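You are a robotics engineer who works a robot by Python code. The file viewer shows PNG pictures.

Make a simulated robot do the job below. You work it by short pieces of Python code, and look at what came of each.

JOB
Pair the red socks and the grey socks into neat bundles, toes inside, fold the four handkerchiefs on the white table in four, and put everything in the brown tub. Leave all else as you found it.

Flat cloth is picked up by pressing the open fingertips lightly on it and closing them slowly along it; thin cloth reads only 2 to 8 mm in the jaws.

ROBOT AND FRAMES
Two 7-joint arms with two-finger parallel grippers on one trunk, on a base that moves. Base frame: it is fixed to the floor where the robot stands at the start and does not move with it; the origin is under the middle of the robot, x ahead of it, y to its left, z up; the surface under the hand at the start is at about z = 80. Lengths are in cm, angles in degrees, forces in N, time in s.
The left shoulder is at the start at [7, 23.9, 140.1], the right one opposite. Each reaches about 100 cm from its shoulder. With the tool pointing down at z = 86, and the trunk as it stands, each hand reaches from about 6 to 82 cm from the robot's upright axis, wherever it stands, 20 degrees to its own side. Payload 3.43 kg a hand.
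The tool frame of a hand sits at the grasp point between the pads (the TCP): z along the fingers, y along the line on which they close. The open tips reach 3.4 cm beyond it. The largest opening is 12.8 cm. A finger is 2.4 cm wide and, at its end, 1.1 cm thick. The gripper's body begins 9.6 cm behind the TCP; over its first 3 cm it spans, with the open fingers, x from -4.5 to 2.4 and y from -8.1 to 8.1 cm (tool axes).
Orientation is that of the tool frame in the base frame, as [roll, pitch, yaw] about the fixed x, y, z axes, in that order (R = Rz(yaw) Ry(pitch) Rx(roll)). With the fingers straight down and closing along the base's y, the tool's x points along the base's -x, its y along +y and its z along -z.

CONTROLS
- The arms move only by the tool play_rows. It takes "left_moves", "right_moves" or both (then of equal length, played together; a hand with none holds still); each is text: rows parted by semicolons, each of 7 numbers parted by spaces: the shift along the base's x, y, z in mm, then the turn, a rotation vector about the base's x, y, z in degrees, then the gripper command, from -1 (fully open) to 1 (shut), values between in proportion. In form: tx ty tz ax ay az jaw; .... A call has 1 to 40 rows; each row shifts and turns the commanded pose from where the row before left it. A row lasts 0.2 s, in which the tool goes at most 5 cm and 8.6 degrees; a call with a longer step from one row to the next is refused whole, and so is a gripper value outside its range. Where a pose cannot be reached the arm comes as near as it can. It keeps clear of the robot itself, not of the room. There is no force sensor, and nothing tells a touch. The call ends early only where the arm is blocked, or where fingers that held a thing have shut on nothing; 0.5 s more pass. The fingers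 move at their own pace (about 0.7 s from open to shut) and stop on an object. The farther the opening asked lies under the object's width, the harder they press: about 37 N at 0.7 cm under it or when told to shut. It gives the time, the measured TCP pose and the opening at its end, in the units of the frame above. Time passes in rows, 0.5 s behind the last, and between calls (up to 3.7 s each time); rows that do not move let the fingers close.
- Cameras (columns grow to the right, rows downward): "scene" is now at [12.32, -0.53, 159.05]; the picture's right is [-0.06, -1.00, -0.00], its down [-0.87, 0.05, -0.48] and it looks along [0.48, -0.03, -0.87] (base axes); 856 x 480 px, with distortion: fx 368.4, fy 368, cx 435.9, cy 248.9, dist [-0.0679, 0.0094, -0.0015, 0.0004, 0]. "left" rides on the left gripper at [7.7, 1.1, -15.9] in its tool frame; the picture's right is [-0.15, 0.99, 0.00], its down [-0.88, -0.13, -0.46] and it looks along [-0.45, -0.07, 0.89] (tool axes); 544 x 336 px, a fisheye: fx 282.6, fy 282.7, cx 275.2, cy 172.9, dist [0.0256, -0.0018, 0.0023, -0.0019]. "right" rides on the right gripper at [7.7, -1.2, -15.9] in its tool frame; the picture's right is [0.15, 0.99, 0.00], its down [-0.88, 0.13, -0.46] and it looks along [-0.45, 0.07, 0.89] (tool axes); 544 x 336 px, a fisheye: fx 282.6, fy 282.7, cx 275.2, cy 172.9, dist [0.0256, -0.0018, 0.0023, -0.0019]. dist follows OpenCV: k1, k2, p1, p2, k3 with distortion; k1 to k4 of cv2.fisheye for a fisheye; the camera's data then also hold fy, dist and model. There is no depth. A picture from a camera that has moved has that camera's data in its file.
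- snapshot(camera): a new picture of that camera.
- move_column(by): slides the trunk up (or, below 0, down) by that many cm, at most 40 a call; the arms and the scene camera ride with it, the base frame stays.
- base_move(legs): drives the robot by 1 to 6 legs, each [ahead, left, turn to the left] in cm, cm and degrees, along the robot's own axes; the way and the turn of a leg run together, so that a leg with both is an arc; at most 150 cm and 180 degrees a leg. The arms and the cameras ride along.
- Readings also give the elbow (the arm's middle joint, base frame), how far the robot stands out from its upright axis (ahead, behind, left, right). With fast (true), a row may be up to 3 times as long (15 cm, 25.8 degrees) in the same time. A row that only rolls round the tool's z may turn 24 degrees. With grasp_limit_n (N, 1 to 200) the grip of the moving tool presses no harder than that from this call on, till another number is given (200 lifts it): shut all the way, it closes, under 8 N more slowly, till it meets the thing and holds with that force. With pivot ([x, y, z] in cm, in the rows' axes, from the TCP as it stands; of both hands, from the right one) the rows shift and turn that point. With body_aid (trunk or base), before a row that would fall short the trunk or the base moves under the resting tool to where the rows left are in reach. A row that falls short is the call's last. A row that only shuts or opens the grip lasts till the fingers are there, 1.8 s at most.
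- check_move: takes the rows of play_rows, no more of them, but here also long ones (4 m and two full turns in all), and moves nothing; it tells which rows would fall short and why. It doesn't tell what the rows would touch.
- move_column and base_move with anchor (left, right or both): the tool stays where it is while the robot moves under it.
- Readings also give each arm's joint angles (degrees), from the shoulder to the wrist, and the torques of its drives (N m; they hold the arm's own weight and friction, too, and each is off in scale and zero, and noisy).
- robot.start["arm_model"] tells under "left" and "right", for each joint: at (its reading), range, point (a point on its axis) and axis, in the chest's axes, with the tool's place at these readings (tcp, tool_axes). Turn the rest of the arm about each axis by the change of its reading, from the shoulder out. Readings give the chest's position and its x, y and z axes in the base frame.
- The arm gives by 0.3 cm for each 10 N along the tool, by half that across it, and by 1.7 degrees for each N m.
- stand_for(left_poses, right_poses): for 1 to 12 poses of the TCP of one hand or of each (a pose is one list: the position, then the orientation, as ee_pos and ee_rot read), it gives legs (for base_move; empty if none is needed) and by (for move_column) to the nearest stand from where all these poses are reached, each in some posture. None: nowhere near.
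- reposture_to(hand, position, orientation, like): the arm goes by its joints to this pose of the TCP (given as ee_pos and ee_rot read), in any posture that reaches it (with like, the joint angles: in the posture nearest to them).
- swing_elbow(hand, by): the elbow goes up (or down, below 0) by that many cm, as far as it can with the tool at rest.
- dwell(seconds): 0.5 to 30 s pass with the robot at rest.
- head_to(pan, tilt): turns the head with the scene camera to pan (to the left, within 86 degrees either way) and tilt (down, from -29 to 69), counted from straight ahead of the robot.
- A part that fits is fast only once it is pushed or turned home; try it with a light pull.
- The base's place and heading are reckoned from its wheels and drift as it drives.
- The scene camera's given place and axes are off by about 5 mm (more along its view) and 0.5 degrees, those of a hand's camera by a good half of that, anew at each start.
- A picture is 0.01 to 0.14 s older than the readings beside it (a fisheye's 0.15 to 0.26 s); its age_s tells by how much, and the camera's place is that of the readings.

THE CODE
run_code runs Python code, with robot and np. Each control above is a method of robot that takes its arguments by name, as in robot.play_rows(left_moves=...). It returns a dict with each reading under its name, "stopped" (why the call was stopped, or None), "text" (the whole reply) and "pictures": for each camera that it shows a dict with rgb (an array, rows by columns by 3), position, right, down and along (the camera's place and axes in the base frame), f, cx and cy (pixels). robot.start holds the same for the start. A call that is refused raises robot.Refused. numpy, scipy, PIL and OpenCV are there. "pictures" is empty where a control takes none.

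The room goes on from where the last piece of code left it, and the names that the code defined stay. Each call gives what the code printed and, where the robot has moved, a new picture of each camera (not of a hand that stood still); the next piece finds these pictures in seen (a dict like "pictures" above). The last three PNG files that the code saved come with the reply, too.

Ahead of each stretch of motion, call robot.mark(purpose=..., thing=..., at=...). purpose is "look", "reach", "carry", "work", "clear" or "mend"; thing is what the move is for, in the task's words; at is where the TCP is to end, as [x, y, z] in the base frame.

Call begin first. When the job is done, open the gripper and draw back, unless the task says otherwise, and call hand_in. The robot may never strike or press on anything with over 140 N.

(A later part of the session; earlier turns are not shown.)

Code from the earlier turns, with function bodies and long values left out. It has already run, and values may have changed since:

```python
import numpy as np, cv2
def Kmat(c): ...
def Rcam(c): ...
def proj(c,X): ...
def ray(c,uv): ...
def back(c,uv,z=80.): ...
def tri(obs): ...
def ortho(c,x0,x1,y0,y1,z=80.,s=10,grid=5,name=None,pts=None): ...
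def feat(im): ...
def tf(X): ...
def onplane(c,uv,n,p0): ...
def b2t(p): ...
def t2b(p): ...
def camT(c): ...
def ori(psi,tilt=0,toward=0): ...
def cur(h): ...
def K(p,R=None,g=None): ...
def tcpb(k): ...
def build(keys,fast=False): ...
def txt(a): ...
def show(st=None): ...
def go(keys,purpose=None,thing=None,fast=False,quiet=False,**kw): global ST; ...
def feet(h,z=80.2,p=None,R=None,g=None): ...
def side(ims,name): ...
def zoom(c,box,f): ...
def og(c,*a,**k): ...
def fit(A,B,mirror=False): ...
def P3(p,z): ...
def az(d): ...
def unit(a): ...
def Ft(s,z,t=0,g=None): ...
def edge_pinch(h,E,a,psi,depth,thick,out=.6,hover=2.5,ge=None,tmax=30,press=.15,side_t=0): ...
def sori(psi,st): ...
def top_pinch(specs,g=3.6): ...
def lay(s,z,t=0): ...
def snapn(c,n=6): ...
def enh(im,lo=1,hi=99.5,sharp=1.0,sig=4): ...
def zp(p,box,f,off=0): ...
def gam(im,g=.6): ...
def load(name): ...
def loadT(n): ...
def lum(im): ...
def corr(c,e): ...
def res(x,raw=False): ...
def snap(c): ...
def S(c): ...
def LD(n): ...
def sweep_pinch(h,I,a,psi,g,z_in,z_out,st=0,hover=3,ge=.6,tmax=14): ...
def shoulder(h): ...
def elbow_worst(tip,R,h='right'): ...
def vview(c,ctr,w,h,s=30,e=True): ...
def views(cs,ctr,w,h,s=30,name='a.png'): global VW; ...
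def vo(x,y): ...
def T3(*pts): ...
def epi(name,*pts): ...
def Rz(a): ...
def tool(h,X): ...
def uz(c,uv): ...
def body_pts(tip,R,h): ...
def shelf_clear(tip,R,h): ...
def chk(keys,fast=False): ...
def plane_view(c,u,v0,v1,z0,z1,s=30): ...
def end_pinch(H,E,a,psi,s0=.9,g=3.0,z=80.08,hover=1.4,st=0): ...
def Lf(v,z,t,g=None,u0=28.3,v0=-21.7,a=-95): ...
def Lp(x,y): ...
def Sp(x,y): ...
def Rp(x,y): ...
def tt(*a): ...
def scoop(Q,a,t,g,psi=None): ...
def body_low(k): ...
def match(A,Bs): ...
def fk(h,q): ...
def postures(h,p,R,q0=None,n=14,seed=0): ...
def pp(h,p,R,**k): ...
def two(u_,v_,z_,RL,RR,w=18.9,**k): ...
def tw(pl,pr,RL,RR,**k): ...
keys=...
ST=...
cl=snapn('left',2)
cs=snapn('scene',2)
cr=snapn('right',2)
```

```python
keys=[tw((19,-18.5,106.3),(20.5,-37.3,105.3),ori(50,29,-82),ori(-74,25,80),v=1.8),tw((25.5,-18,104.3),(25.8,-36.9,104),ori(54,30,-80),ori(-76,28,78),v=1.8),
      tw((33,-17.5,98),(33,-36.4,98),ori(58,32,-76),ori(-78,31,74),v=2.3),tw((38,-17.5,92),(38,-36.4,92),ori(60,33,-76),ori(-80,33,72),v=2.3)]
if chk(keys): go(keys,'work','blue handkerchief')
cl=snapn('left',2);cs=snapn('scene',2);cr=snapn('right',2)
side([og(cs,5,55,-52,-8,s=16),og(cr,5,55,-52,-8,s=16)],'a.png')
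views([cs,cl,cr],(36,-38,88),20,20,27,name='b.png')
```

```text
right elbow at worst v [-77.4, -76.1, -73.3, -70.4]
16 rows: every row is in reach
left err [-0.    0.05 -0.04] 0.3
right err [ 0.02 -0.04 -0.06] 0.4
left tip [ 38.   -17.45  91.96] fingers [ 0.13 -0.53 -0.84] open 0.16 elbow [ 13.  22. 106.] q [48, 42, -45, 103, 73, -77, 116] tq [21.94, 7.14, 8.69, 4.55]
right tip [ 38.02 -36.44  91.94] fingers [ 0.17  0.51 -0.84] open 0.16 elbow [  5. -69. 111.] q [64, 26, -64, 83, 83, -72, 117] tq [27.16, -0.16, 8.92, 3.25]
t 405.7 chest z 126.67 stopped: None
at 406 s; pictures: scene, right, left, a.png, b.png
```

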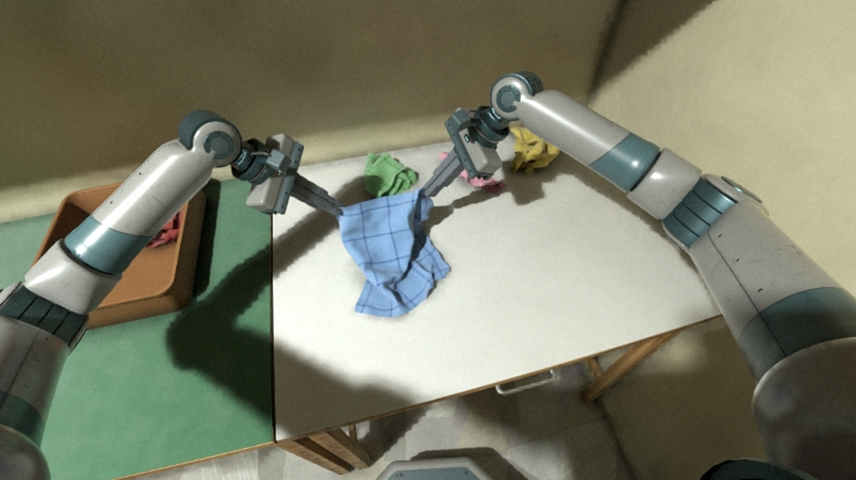

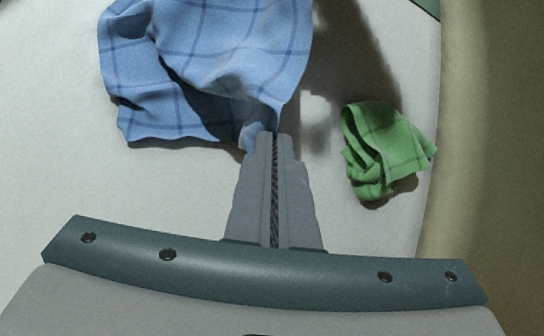

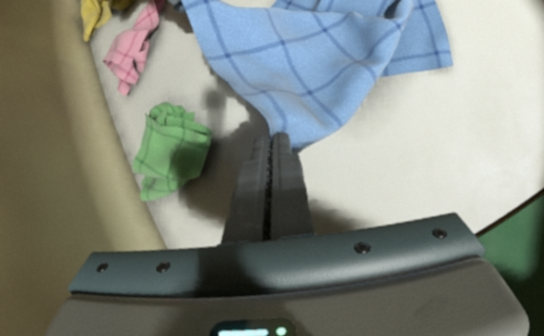

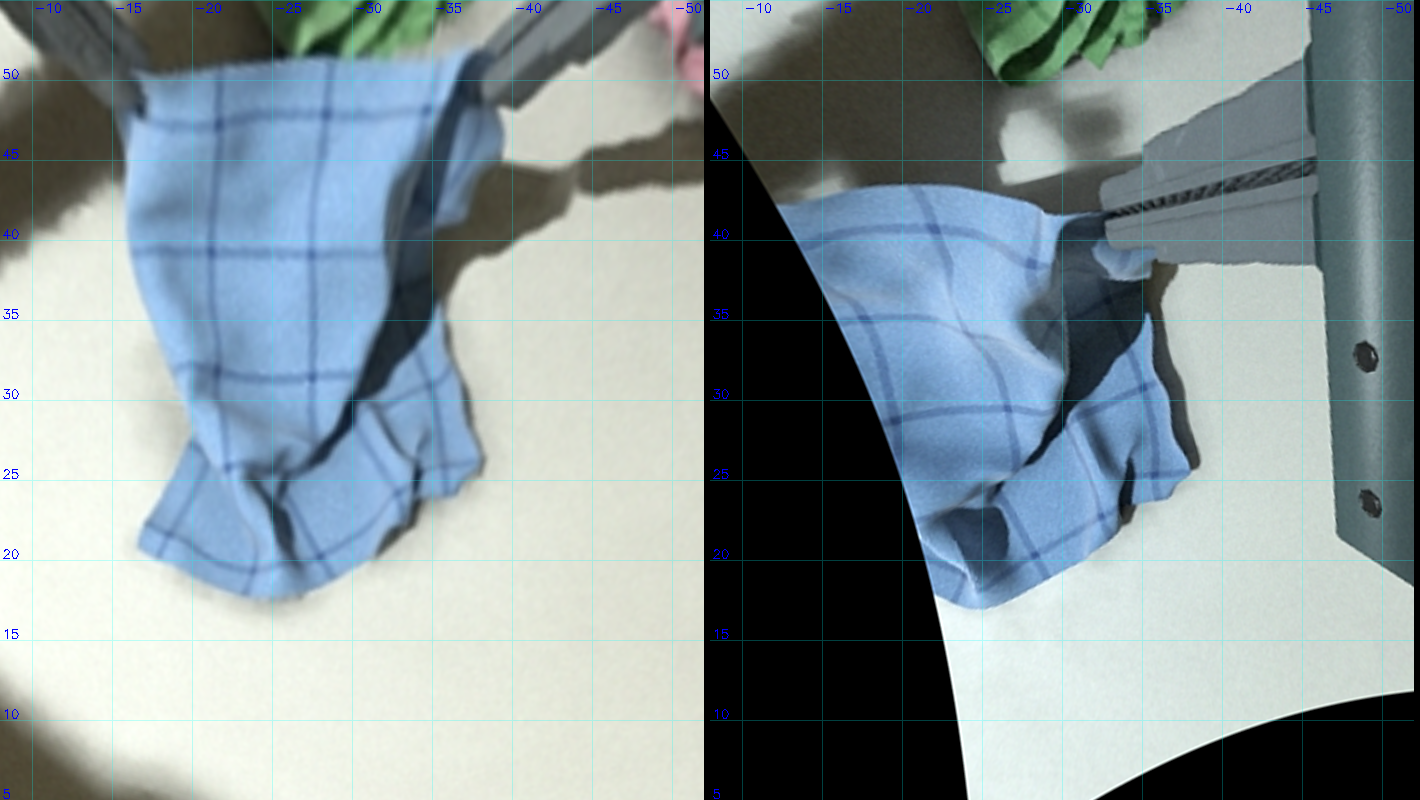

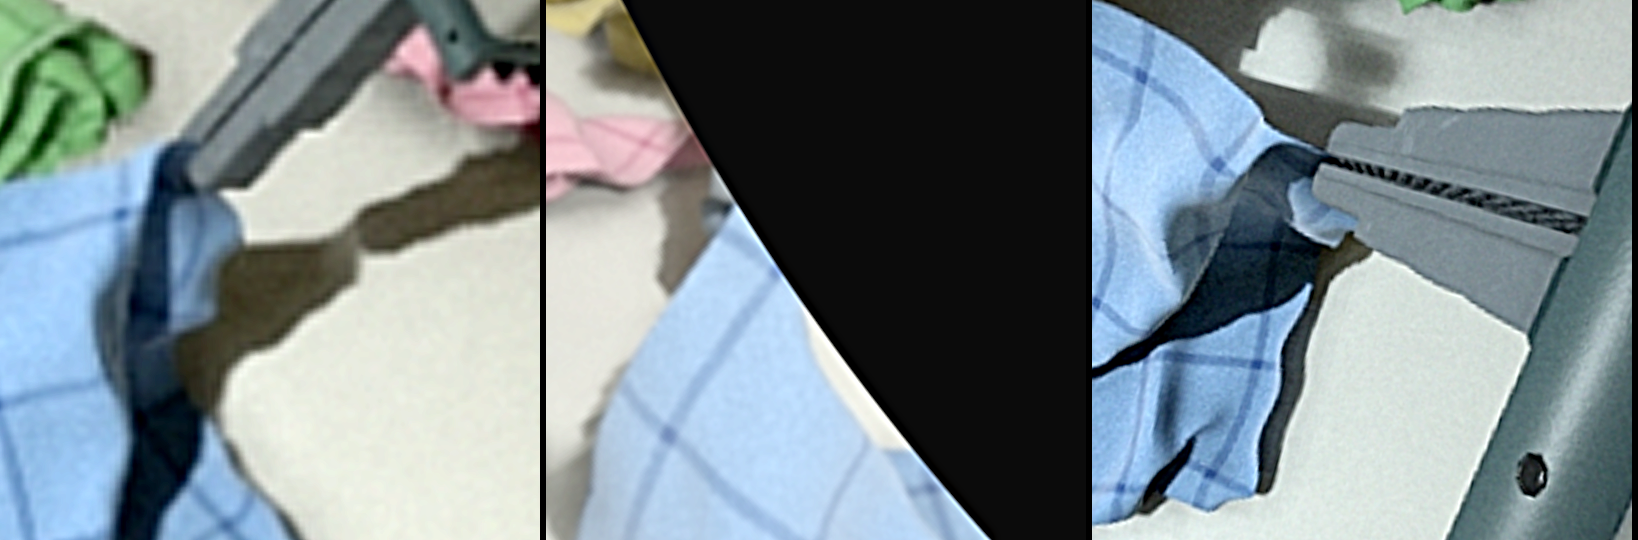

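```python
def pairk(pl,hd,zl,zr,RL,RR,w=18.9,**k):
    pr=np.array(pl)+w*unit(hd-90);return dict(L=K(P3(pl,zl),RL),R=K(P3(pr,zr),RR),**k)
keys=[pairk((41,-14.5),10,87,87,ori(66,32,-68),ori(-70,33,78),v=2.3),pairk((40.5,-8),21,83.8,84.5,ori(74,31,-56),ori(-60,34,80),v=2.3),
      pairk((40,-1.5),32,83,83.6,ori(82,30,-45),ori(-50,36,80),v=2.3),pairk((41.5,4),40,83,83.4,ori(88,30,-38),ori(-44,38,78),v=2.3)]
print([np.round(k['R'][0],1) for k in keys])
pp('left',*keys[-1]['L'][:2])
if chk(keys): go(keys,'work','blue handkerchief')
cl=snapn('left',2);cs=snapn('scene',2);cr=snapn('right',2)
side([og(cs,12,62,-42,12,s=15),og(cr,12,62,-42,12,s=15)],'a.png')
```

```text
[array([ 44.3, -33.1,  87. ]), array([ 47.3, -25.6,  84.5]), array([ 50. , -17.5,  83.6]), array([ 53.6, -10.5,  83.4])]
left [41.5  4.  83. ]
    [ 1. 13. 90.] [19, 20, 11, 102, 34, -98, 98]
    [  5.  34. 110.] [38, 61, -51, 102, 62, -56, 135]
    [ 14.  30. 130.] [104, 56, -145, 102, 62, -19, 166]
right elbow at worst v [-61.3, -51.0, -38.5, -35.1]
16 rows: right hand would fall short: row 11, 12, 13, 14, 15, 16 (row 11: the arm is stretched; short by 1.7 cm and 2.0 degrees; no clear posture reaches the last pose from here; it does with the base 10.0 cm ahead and 0.0 to the left and the trunk moved by -15.0; with body_aid the robot looks for a place from which the rows are in reach)
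at 406 s; pictures: scene, a.png
```

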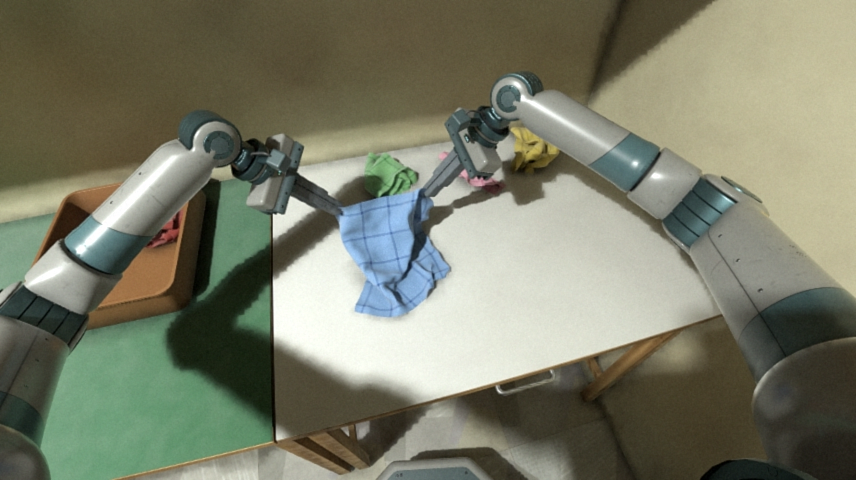

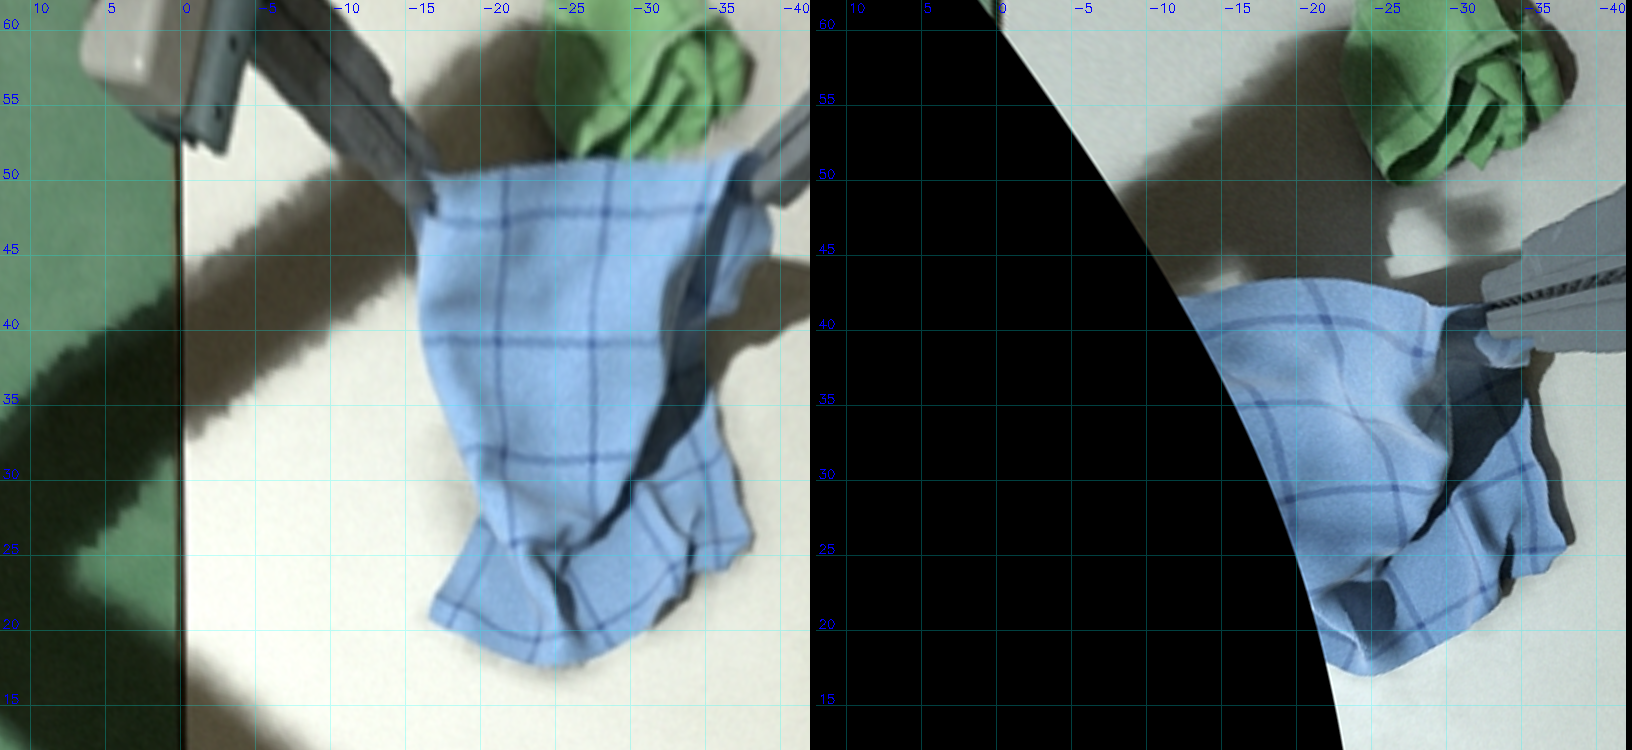

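```python
keys=[pairk((40.5,-14.5),10,87,87,ori(66,32,-68),ori(-70,36,62),v=2.3),pairk((40,-8.5),21,83.8,84.5,ori(74,31,-56),ori(-62,41,56),v=2.3),
      pairk((40,-3),30,83,83.6,ori(80,30,-47),ori(-55,46,54),v=2.3),pairk((41,.8),35,83,83.4,ori(84,30,-42),ori(-50,48,52),v=2.3)]
print([np.round(k['R'][0],1) for k in keys],body_low(keys[-1]['R']))
if chk(keys):
    go(keys,'work','blue handkerchief')
    cl=snapn('left',2);cs=snapn('scene',2);cr=snapn('right',2)
    side([og(cs,12,62,-42,12,s=15),og(cr,12,62,-42,12,s=15)],'a.png')
```

```text
[array([ 43.8, -33.1,  87. ]), array([ 46.8, -26.1,  84.5]), array([ 49.4, -19.4,  83.6]), array([ 51.8, -14.7,  83.4])] 85.51547648821004
right elbow at worst v [-65.6, -60.3, -54.3, -48.4]
15 rows: every row is in reach
left err [-0.   -0.06  0.08] 0.3
right err [-0.05  0.01 -0.02] 0.5
left tip [41.    0.74 83.08] fingers [ 0.37 -0.33 -0.87] open 0.16 elbow [  5.  31. 106.] q [32, 55, -40, 104, 59, -64, 130] tq [17.77, 13.19, 7.86, 3.97]
right tip [ 51.79 -14.68  83.38] fingers [ 0.46  0.58 -0.67] open 0.16 elbow [ 10. -48. 106.] q [59, -3, -67, 48, 70, -41, 76] tq [27.71, -5.8, 5.37, 5.64]
t 410.1 chest z 126.64 stopped: None
at 410 s; pictures: scene, right, left, a.png
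```

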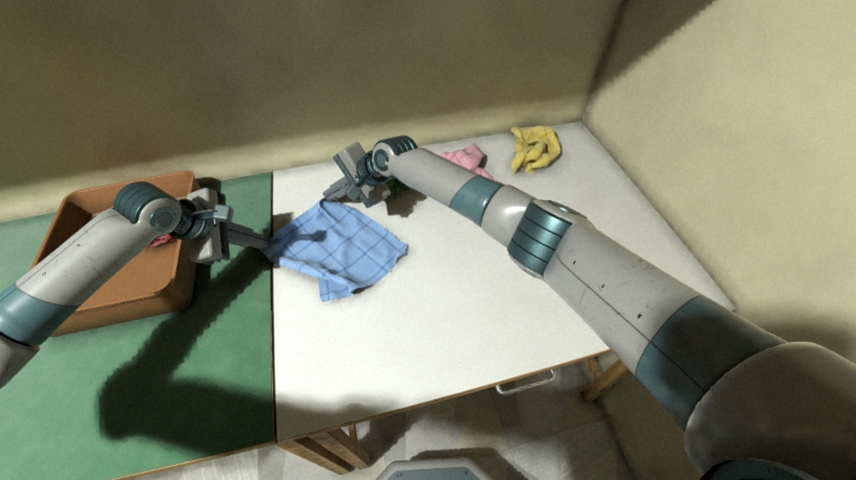

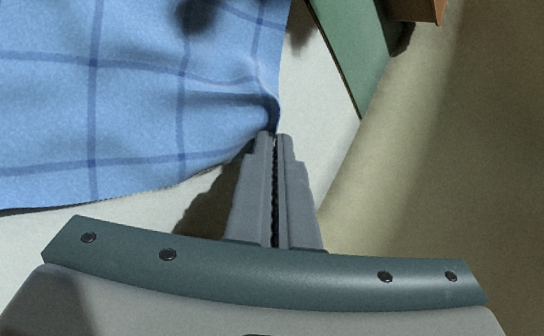

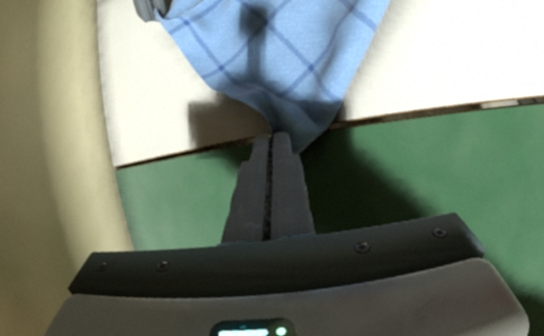

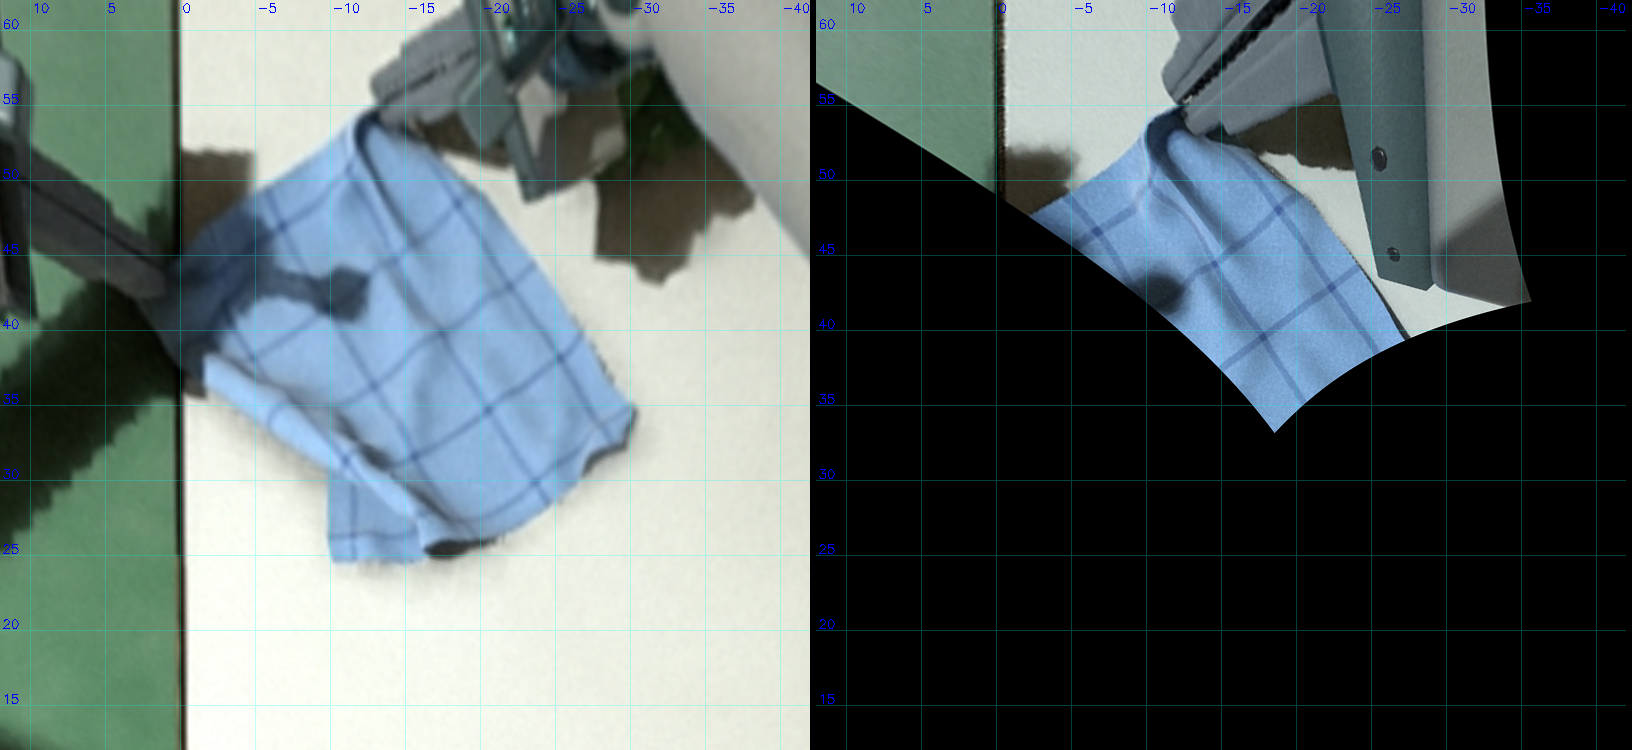

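```python
pl,Rl=cur('left');pr,Rr=cur('right')
keys=[dict(L=K(pl+[.3,.2,-1.3]),R=K(pr+[.2,.2,-1.3]),n=2),dict(L=K(pl+[.8,.6,-1.2],None,2.5),R=K(pr+[.6,.5,-1.2],None,2.5),n=3),
      dict(L=K(pl+[1,2,4.5],ori(76,24,-40),4),R=K(pr+[-1.5,-2,5],ori(-42,44,52),4),v=3),
      dict(L=K((42,-1,88.5),ori(55,14,-10),5),R=K((38,-21,89),ori(0,25,45),5),v=3.5),
      dict(L=K((45.8,-8.8,86),sori(35,5),5),R=K((29.5,-19,86),sori(35,8),5),v=3.5)]
if chk(keys):
    go(keys[:3],'clear','blue handkerchief',quiet=True)
    go(keys[3:],'reach','blue handkerchief')
    cl=snapn('left',2);cs=snapn('scene',2);cr=snapn('right',2)
    side([og(cs,18,58,-35,5,s=13),og(cl,18,58,-35,5,s=13),og(cr,18,58,-35,5,s=13)],'a.png')
```

```text
right elbow at worst v [-47.3, -46.5, -52.5, -57.8, -52.3]
19 rows: every row is in reach
left err [-0.02 -0.03  0.01] 0.1
right err [0.   0.04 0.02] 0.4
left tip [45.78 -8.83 86.01] fingers [ 0.07  0.05 -1.  ] open 4.99 elbow [ 20.  14. 110.] q [62, 32, -62, 79, 59, -97, 86] tq [27.12, 3.83, 8.33, 3.68]
right tip [ 29.5  -18.96  86.02] fingers [ 0.11  0.08 -0.99] open 4.99 elbow [ 14. -52. 117.] q [77, 2, -94, 87, 72, -79, 39] tq [25.58, -3.99, 8.77, 1.52]
t 415.9 chest z 126.65 stopped: None
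at 416 s; pictures: scene, right, left, a.png
```

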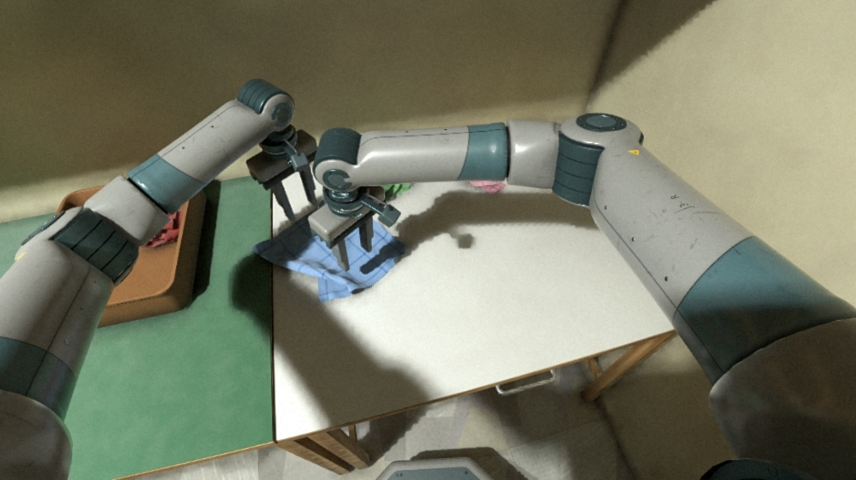

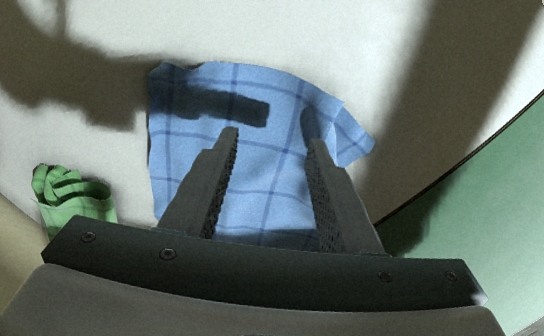

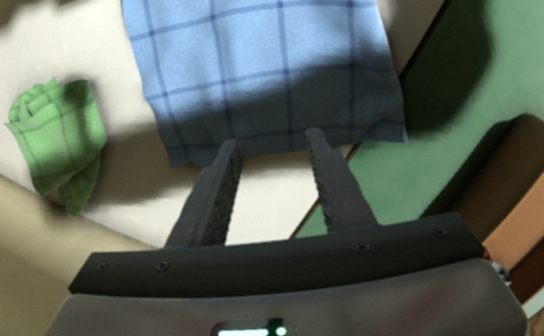

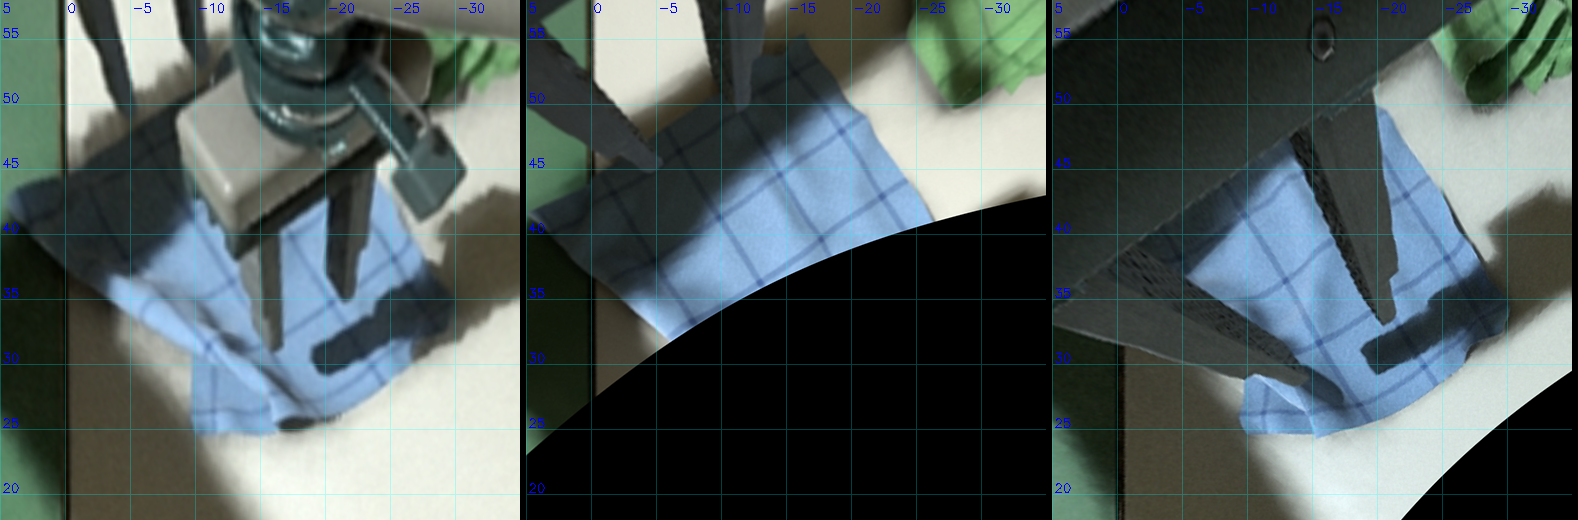

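```python
side([gam(og(cl,36,58,-22,7,z=80.3,s=28),.6),gam(og(cr,21,43,-32,-7,z=80.3,s=28),.7)],'a.png')
side([gam(zoom(cl,(100,0,430,200),2.4),.6),zoom(cr,(130,40,400,260),2.8)],'b.png')
```

```text
at 416 s; pictures: a.png, b.png
```

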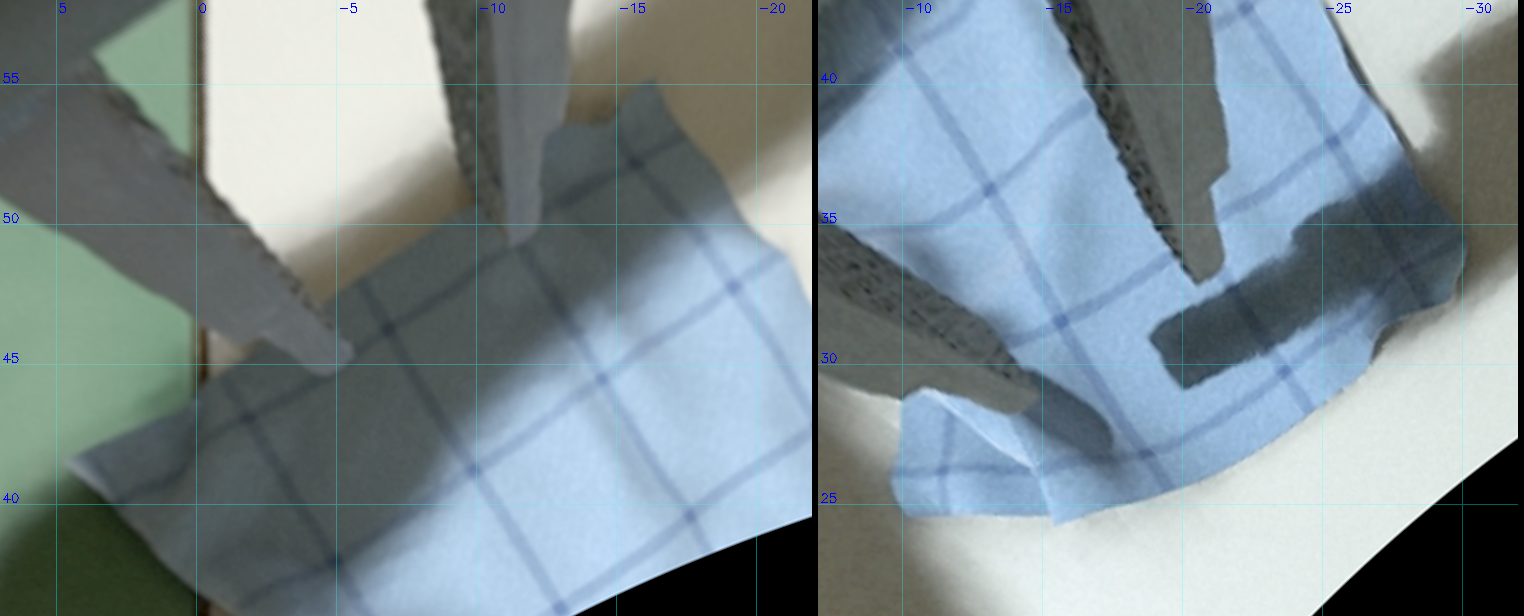

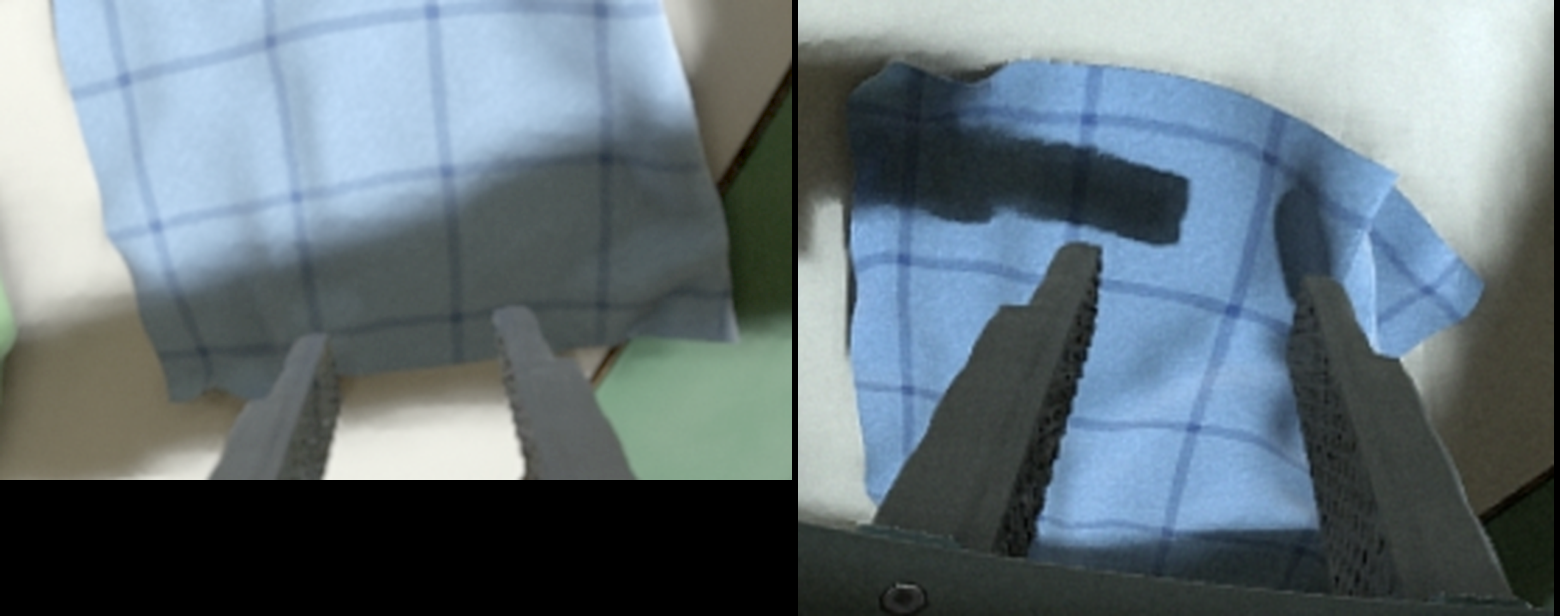

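```python
Rm=sori(31.5,0)
keys=top_pinch({'L':((44.6,-7.8),Rm,79.8),'R':((29.3,-17.1),Rm,79.8)},4.4)
if chk(keys):
    go(keys,'reach','blue handkerchief')
    cl=snapn('left',2);cr=snapn('right',2)
    side([gam(zoom(cl,(130,0,410,220),2.8),.6),zoom(cr,(130,0,410,220),2.8)],'b.png')
```

```text
right elbow at worst v [-46.5, -46.3, -46.3]
14 rows: every row is in reach
left err [ 0.07 -0.01  0.32] 0.1
right err [-0.02  0.06  0.37] 0.5
left tip [44.67 -7.81 80.12] fingers [ 0. -0. -1.] open 0.53 elbow [ 19.  14. 108.] q [58, 32, -61, 73, 61, -92, 77] tq [23.2, 3.91, 4.9, 2.79]
right tip [ 29.28 -17.04  80.17] fingers [-0.    0.01 -1.  ] open 0.16 elbow [ 13. -47. 114.] q [73, -5, -96, 72, 75, -80, 36] tq [22.95, -3.35, 5.46, 0.68]
t 425.3 chest z 126.76 stopped: None
at 425 s; pictures: scene, right, left, b.png
```

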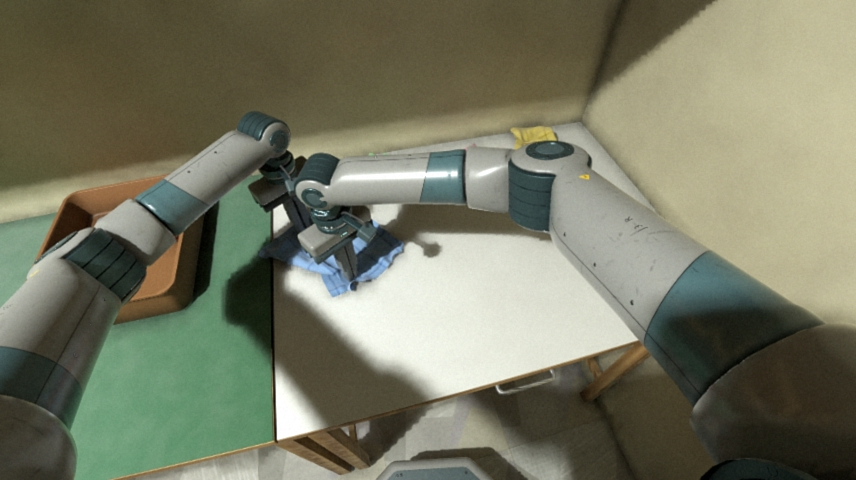

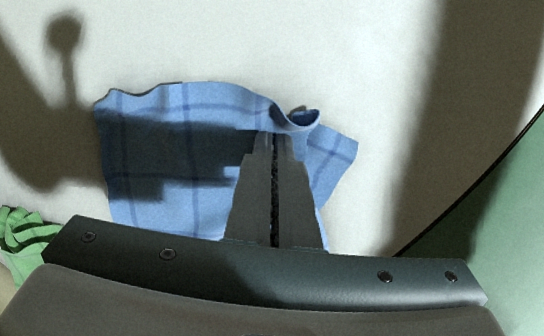

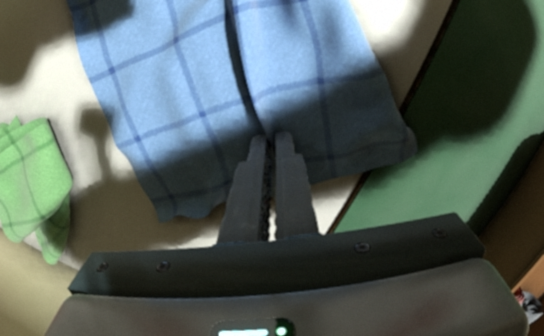

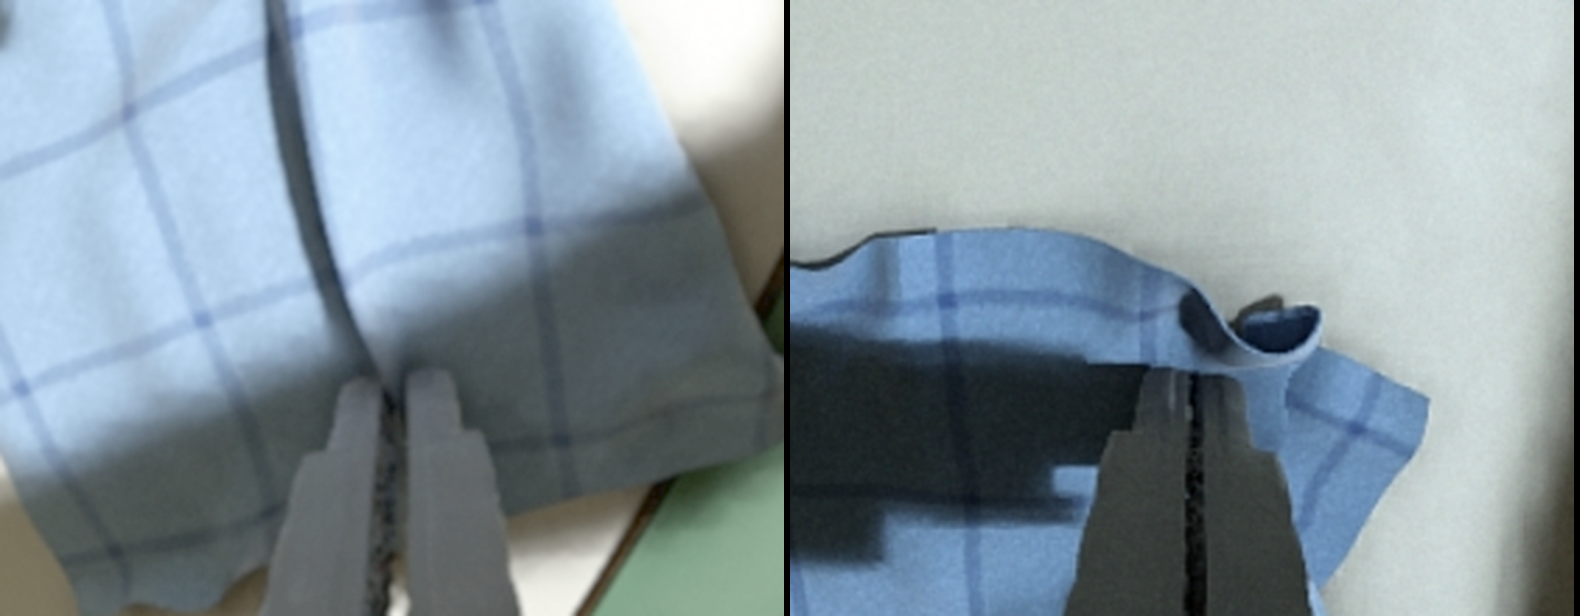

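```python
pr,Rr=cur('right')
keys=[dict(R=K(pr+[0,0,1.5]),n=1),dict(R=K(pr+[.5,-1.0,4.2],None,4.4),n=3)]
if chk(keys):
    go(keys,'mend','blue handkerchief')
    cl=snapn('left',2);cr=snapn('right',3);cs=snapn('scene',3)
    side([gam(og(cs,21,43,-32,-7,z=80.3,s=28),.8),gam(og(cr,21,43,-32,-7,z=80.3,s=28),.7)],'a.png')
    side([gam(zoom(cl,(130,0,410,220),2.8),.6),gam(zoom(cr,(130,30,410,250),2.8),.7)],'b.png')
```

```text
right elbow at worst v [-46.6, -47.7]
4 rows: every row is in reach
right err [-0.05 -0.06 -0.34] 0.6
left tip [44.69 -7.82 80.12] fingers [ 0. -0. -1.] open 0.53 elbow [ 19.  14. 108.] q [58, 32, -61, 73, 61, -92, 77] tq [22.24, 4.49, 4.71, 2.62]
right tip [ 29.73 -18.1   84.03] fingers [ 0. -0. -1.] open 4.39 elbow [ 14. -48. 116.] q [76, -4, -94, 75, 76, -83, 37] tq [26.41, -3.77, 8.48, 1.79]
t 426.6 chest z 126.76 stopped: None
at 427 s; pictures: scene, right, a.png, b.png
```

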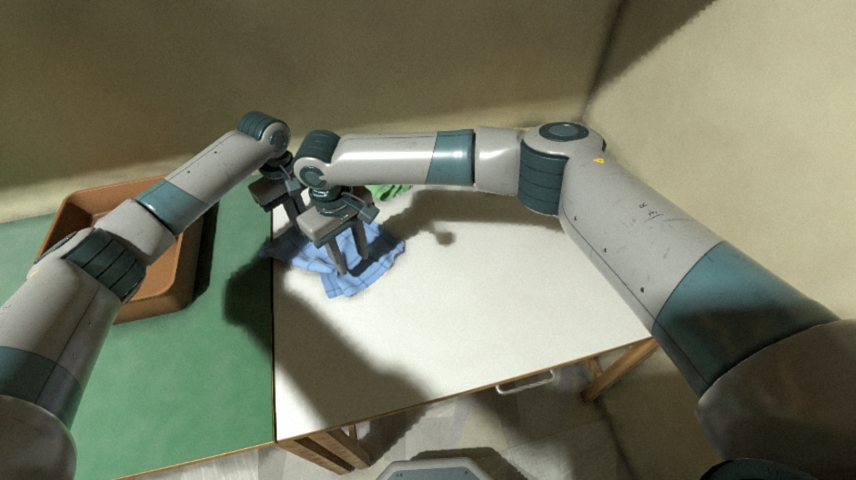

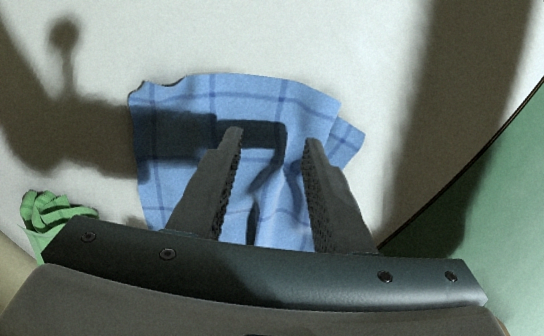

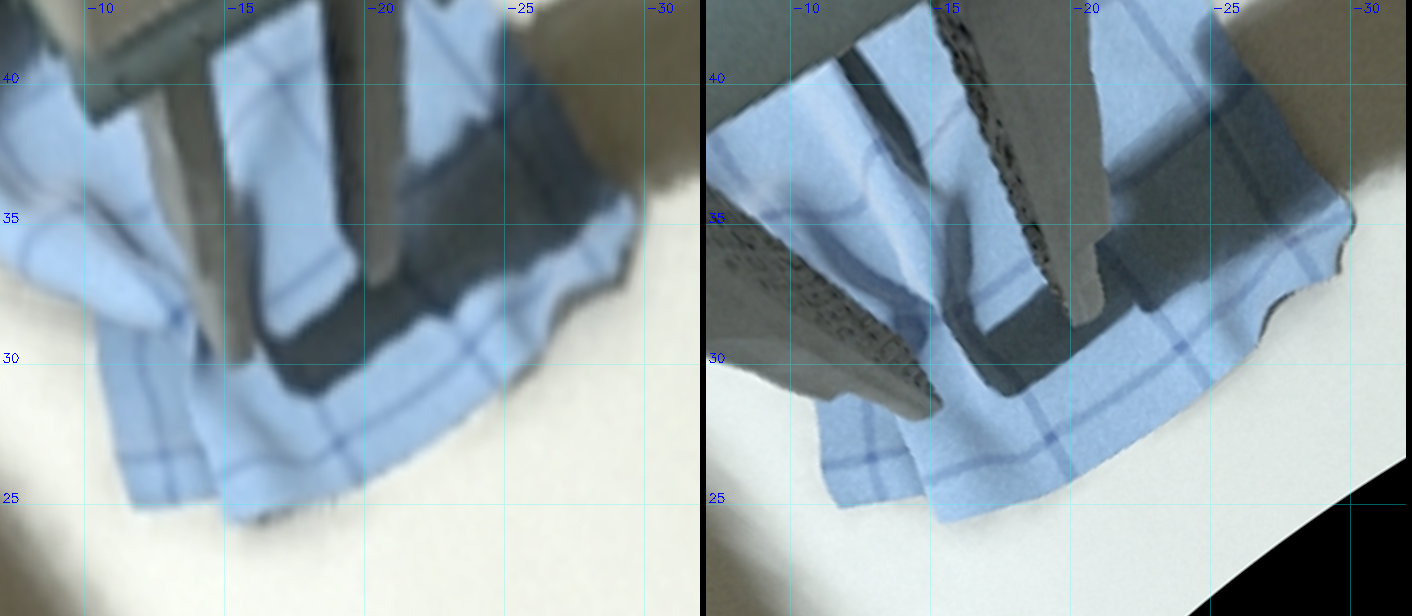

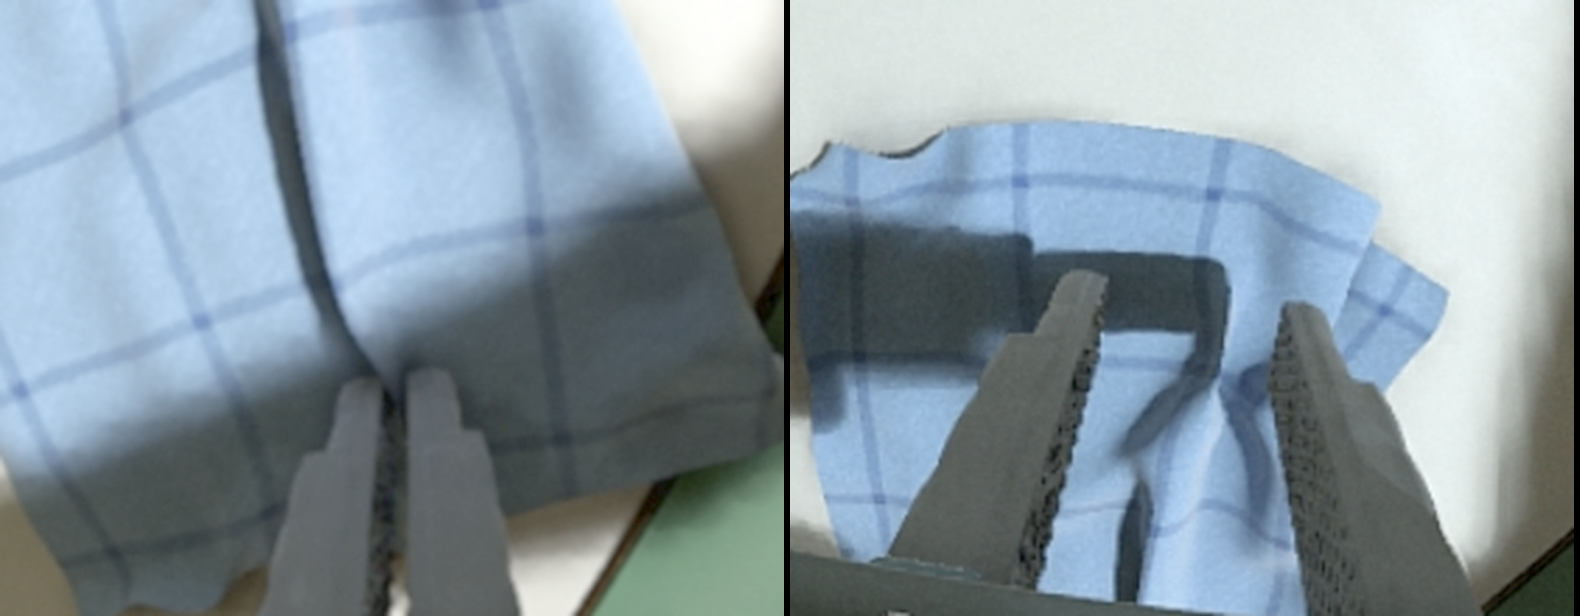

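```python
def spreadk(P0,azm,g,z):
    "the pad at P0 stays; the other lies g away toward azimuth azm"
    return K(P3(np.array(P0)+unit(azm)*g/2,z),sori(azm-90,0),g)
P0=(29,-18.3)
keys=[dict(R=spreadk(P0,101,5.1,82),v=2.5),dict(R=spreadk(P0,101,5.1,79.85),n=2),dict(R=spreadk(P0,113,7.8,79.85),n=4),dict(R=spreadk(P0,122,10.6,79.85),n=4),
      dict(R=spreadk(P0,122,10.6,81.5),n=1),dict(R=K((28.6,-17.6,84),sori(31.5,0),4.6),n=4)]
if chk(keys):
    go(keys,'mend','blue handkerchief')
    cr=snapn('right',3);cs=snapn('scene',3)
    side([gam(og(cs,18,43,-32,-2,z=80.3,s=26),.8),gam(og(cr,18,43,-32,-2,z=80.3,s=26),.7)],'a.png')
```

```text
right elbow at worst v [-45.7, -45.3, -44.8, -44.4, -44.7, -47.7]
18 rows: every row is in reach
right err [ 0.05 -0.    0.04] 0.0
left tip [44.69 -7.81 80.12] fingers [ 0. -0. -1.] open 0.51 elbow [ 19.  14. 108.] q [58, 32, -61, 73, 61, -92, 77] tq [22.4, 3.65, 5.53, 2.37]
right tip [ 28.65 -17.6   84.04] fingers [-0.  0. -1.] open 4.65 elbow [ 14. -48. 116.] q [76, -4, -95, 77, 77, -83, 39] tq [26.14, -4.57, 8.84, 1.24]
t 430.8 chest z 126.61 stopped: None
at 431 s; pictures: scene, right, a.png
```

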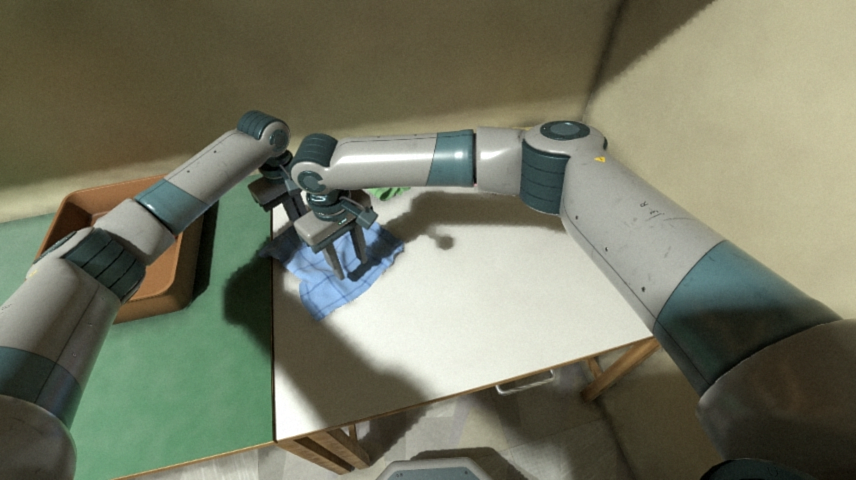

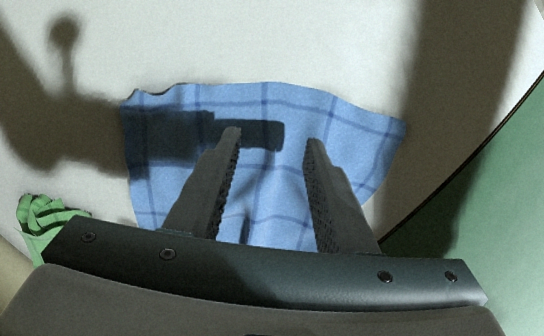

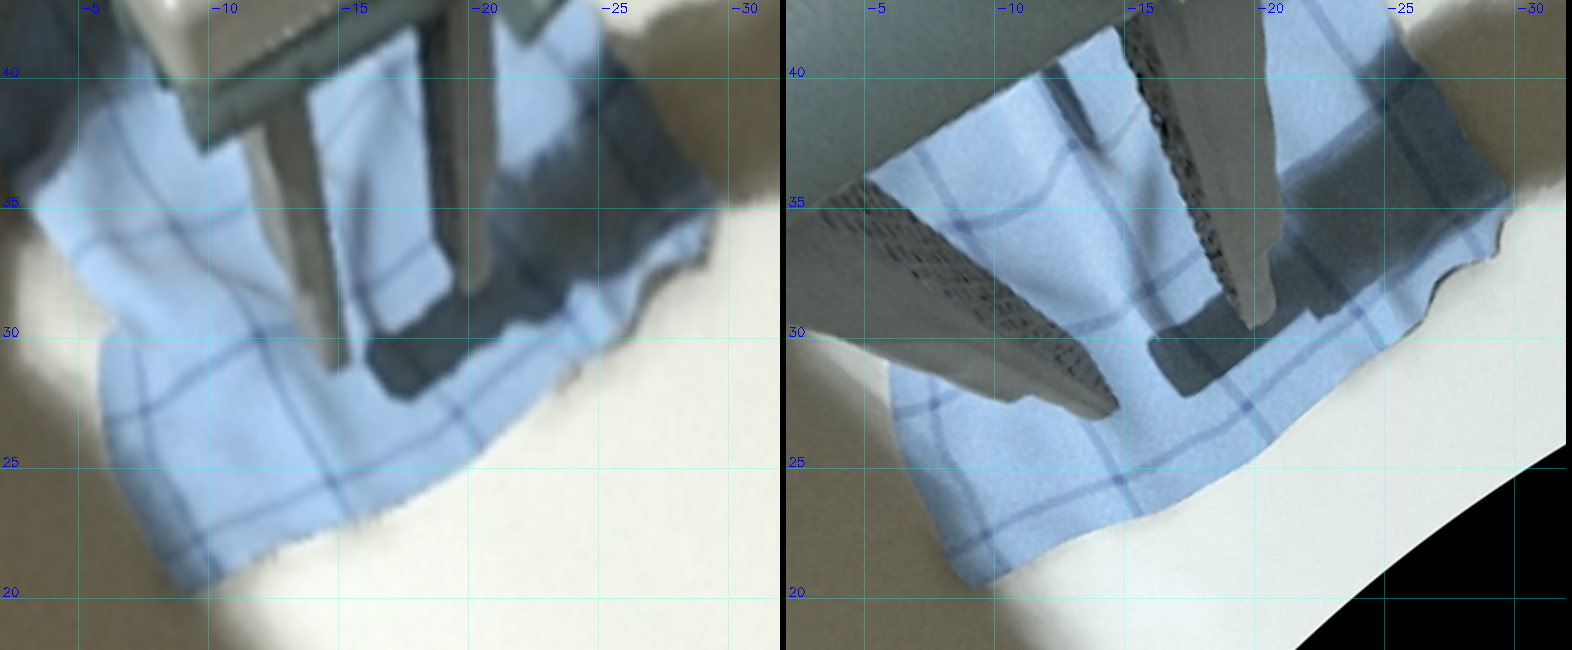

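```python
keys=top_pinch({'R':((28.6,-18.55),sori(36,0),79.8)},4.6)
if chk(keys):
    go(keys,'reach','blue handkerchief')
    if ST['right_opening']>.3:
        keys=[dict(L=K((44.2,-8.3,86)),R=K((28.0,-19.2,86),sori(34,0)),v=2),dict(L=K((40,-12,96),sori(38,5)),R=K((24.6,-24.1,96),sori(38,-5)),v=2.5)]
        if chk(keys):
            go(keys,'work','blue handkerchief')
            ST=robot.dwell(seconds=.5)
    cl=snapn('left',1);cs=snapn('scene',1);cr=snapn('right',1)
    views([cs,cl,cr],(32,-18,89),30,24,18)
```

```text
right elbow at worst v [-48.2, -48.0, -48.0]
13 rows: every row is in reach
right err [0.04 0.06 0.31] 0.0
left tip [44.68 -7.82 80.12] fingers [ 0. -0. -1.] open 0.51 elbow [ 19.  14. 108.] q [58, 32, -61, 73, 61, -92, 77] tq [23.06, 3.87, 5.04, 3.74]
right tip [ 28.64 -18.49  80.11] fingers [-0.  0. -1.] open 0.57 elbow [ 13. -48. 114.] q [73, -3, -96, 75, 74, -80, 33] tq [21.65, -2.72, 4.8, 0.97]
t 438.7 chest z 126.62 stopped: None
right elbow at worst v [-49.8, -54.2]
8 rows: every row is in reach
left err [-0.    0.05 -0.37] 0.6
right err [ 0.02 -0.09 -0.33] 0.2
left tip [ 40.   -11.95  95.63] fingers [ 0.06  0.05 -1.  ] open 0.18 elbow [ 22.  16. 117.] q [72, 35, -68, 93, 71, -103, 103] tq [26.79, 1.25, 9.51, 2.33]
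right tip [ 24.62 -24.19  95.67] fingers [-0.07 -0.05 -1.  ] open 0.21 elbow [ 14. -55. 123.] q [85, 5, -89, 92, 88, -94, 37] tq [25.78, -1.64, 9.22, 1.15]
t 441.1 chest z 126.68 stopped: None
at 442 s; pictures: scene, right, left, a.png
```

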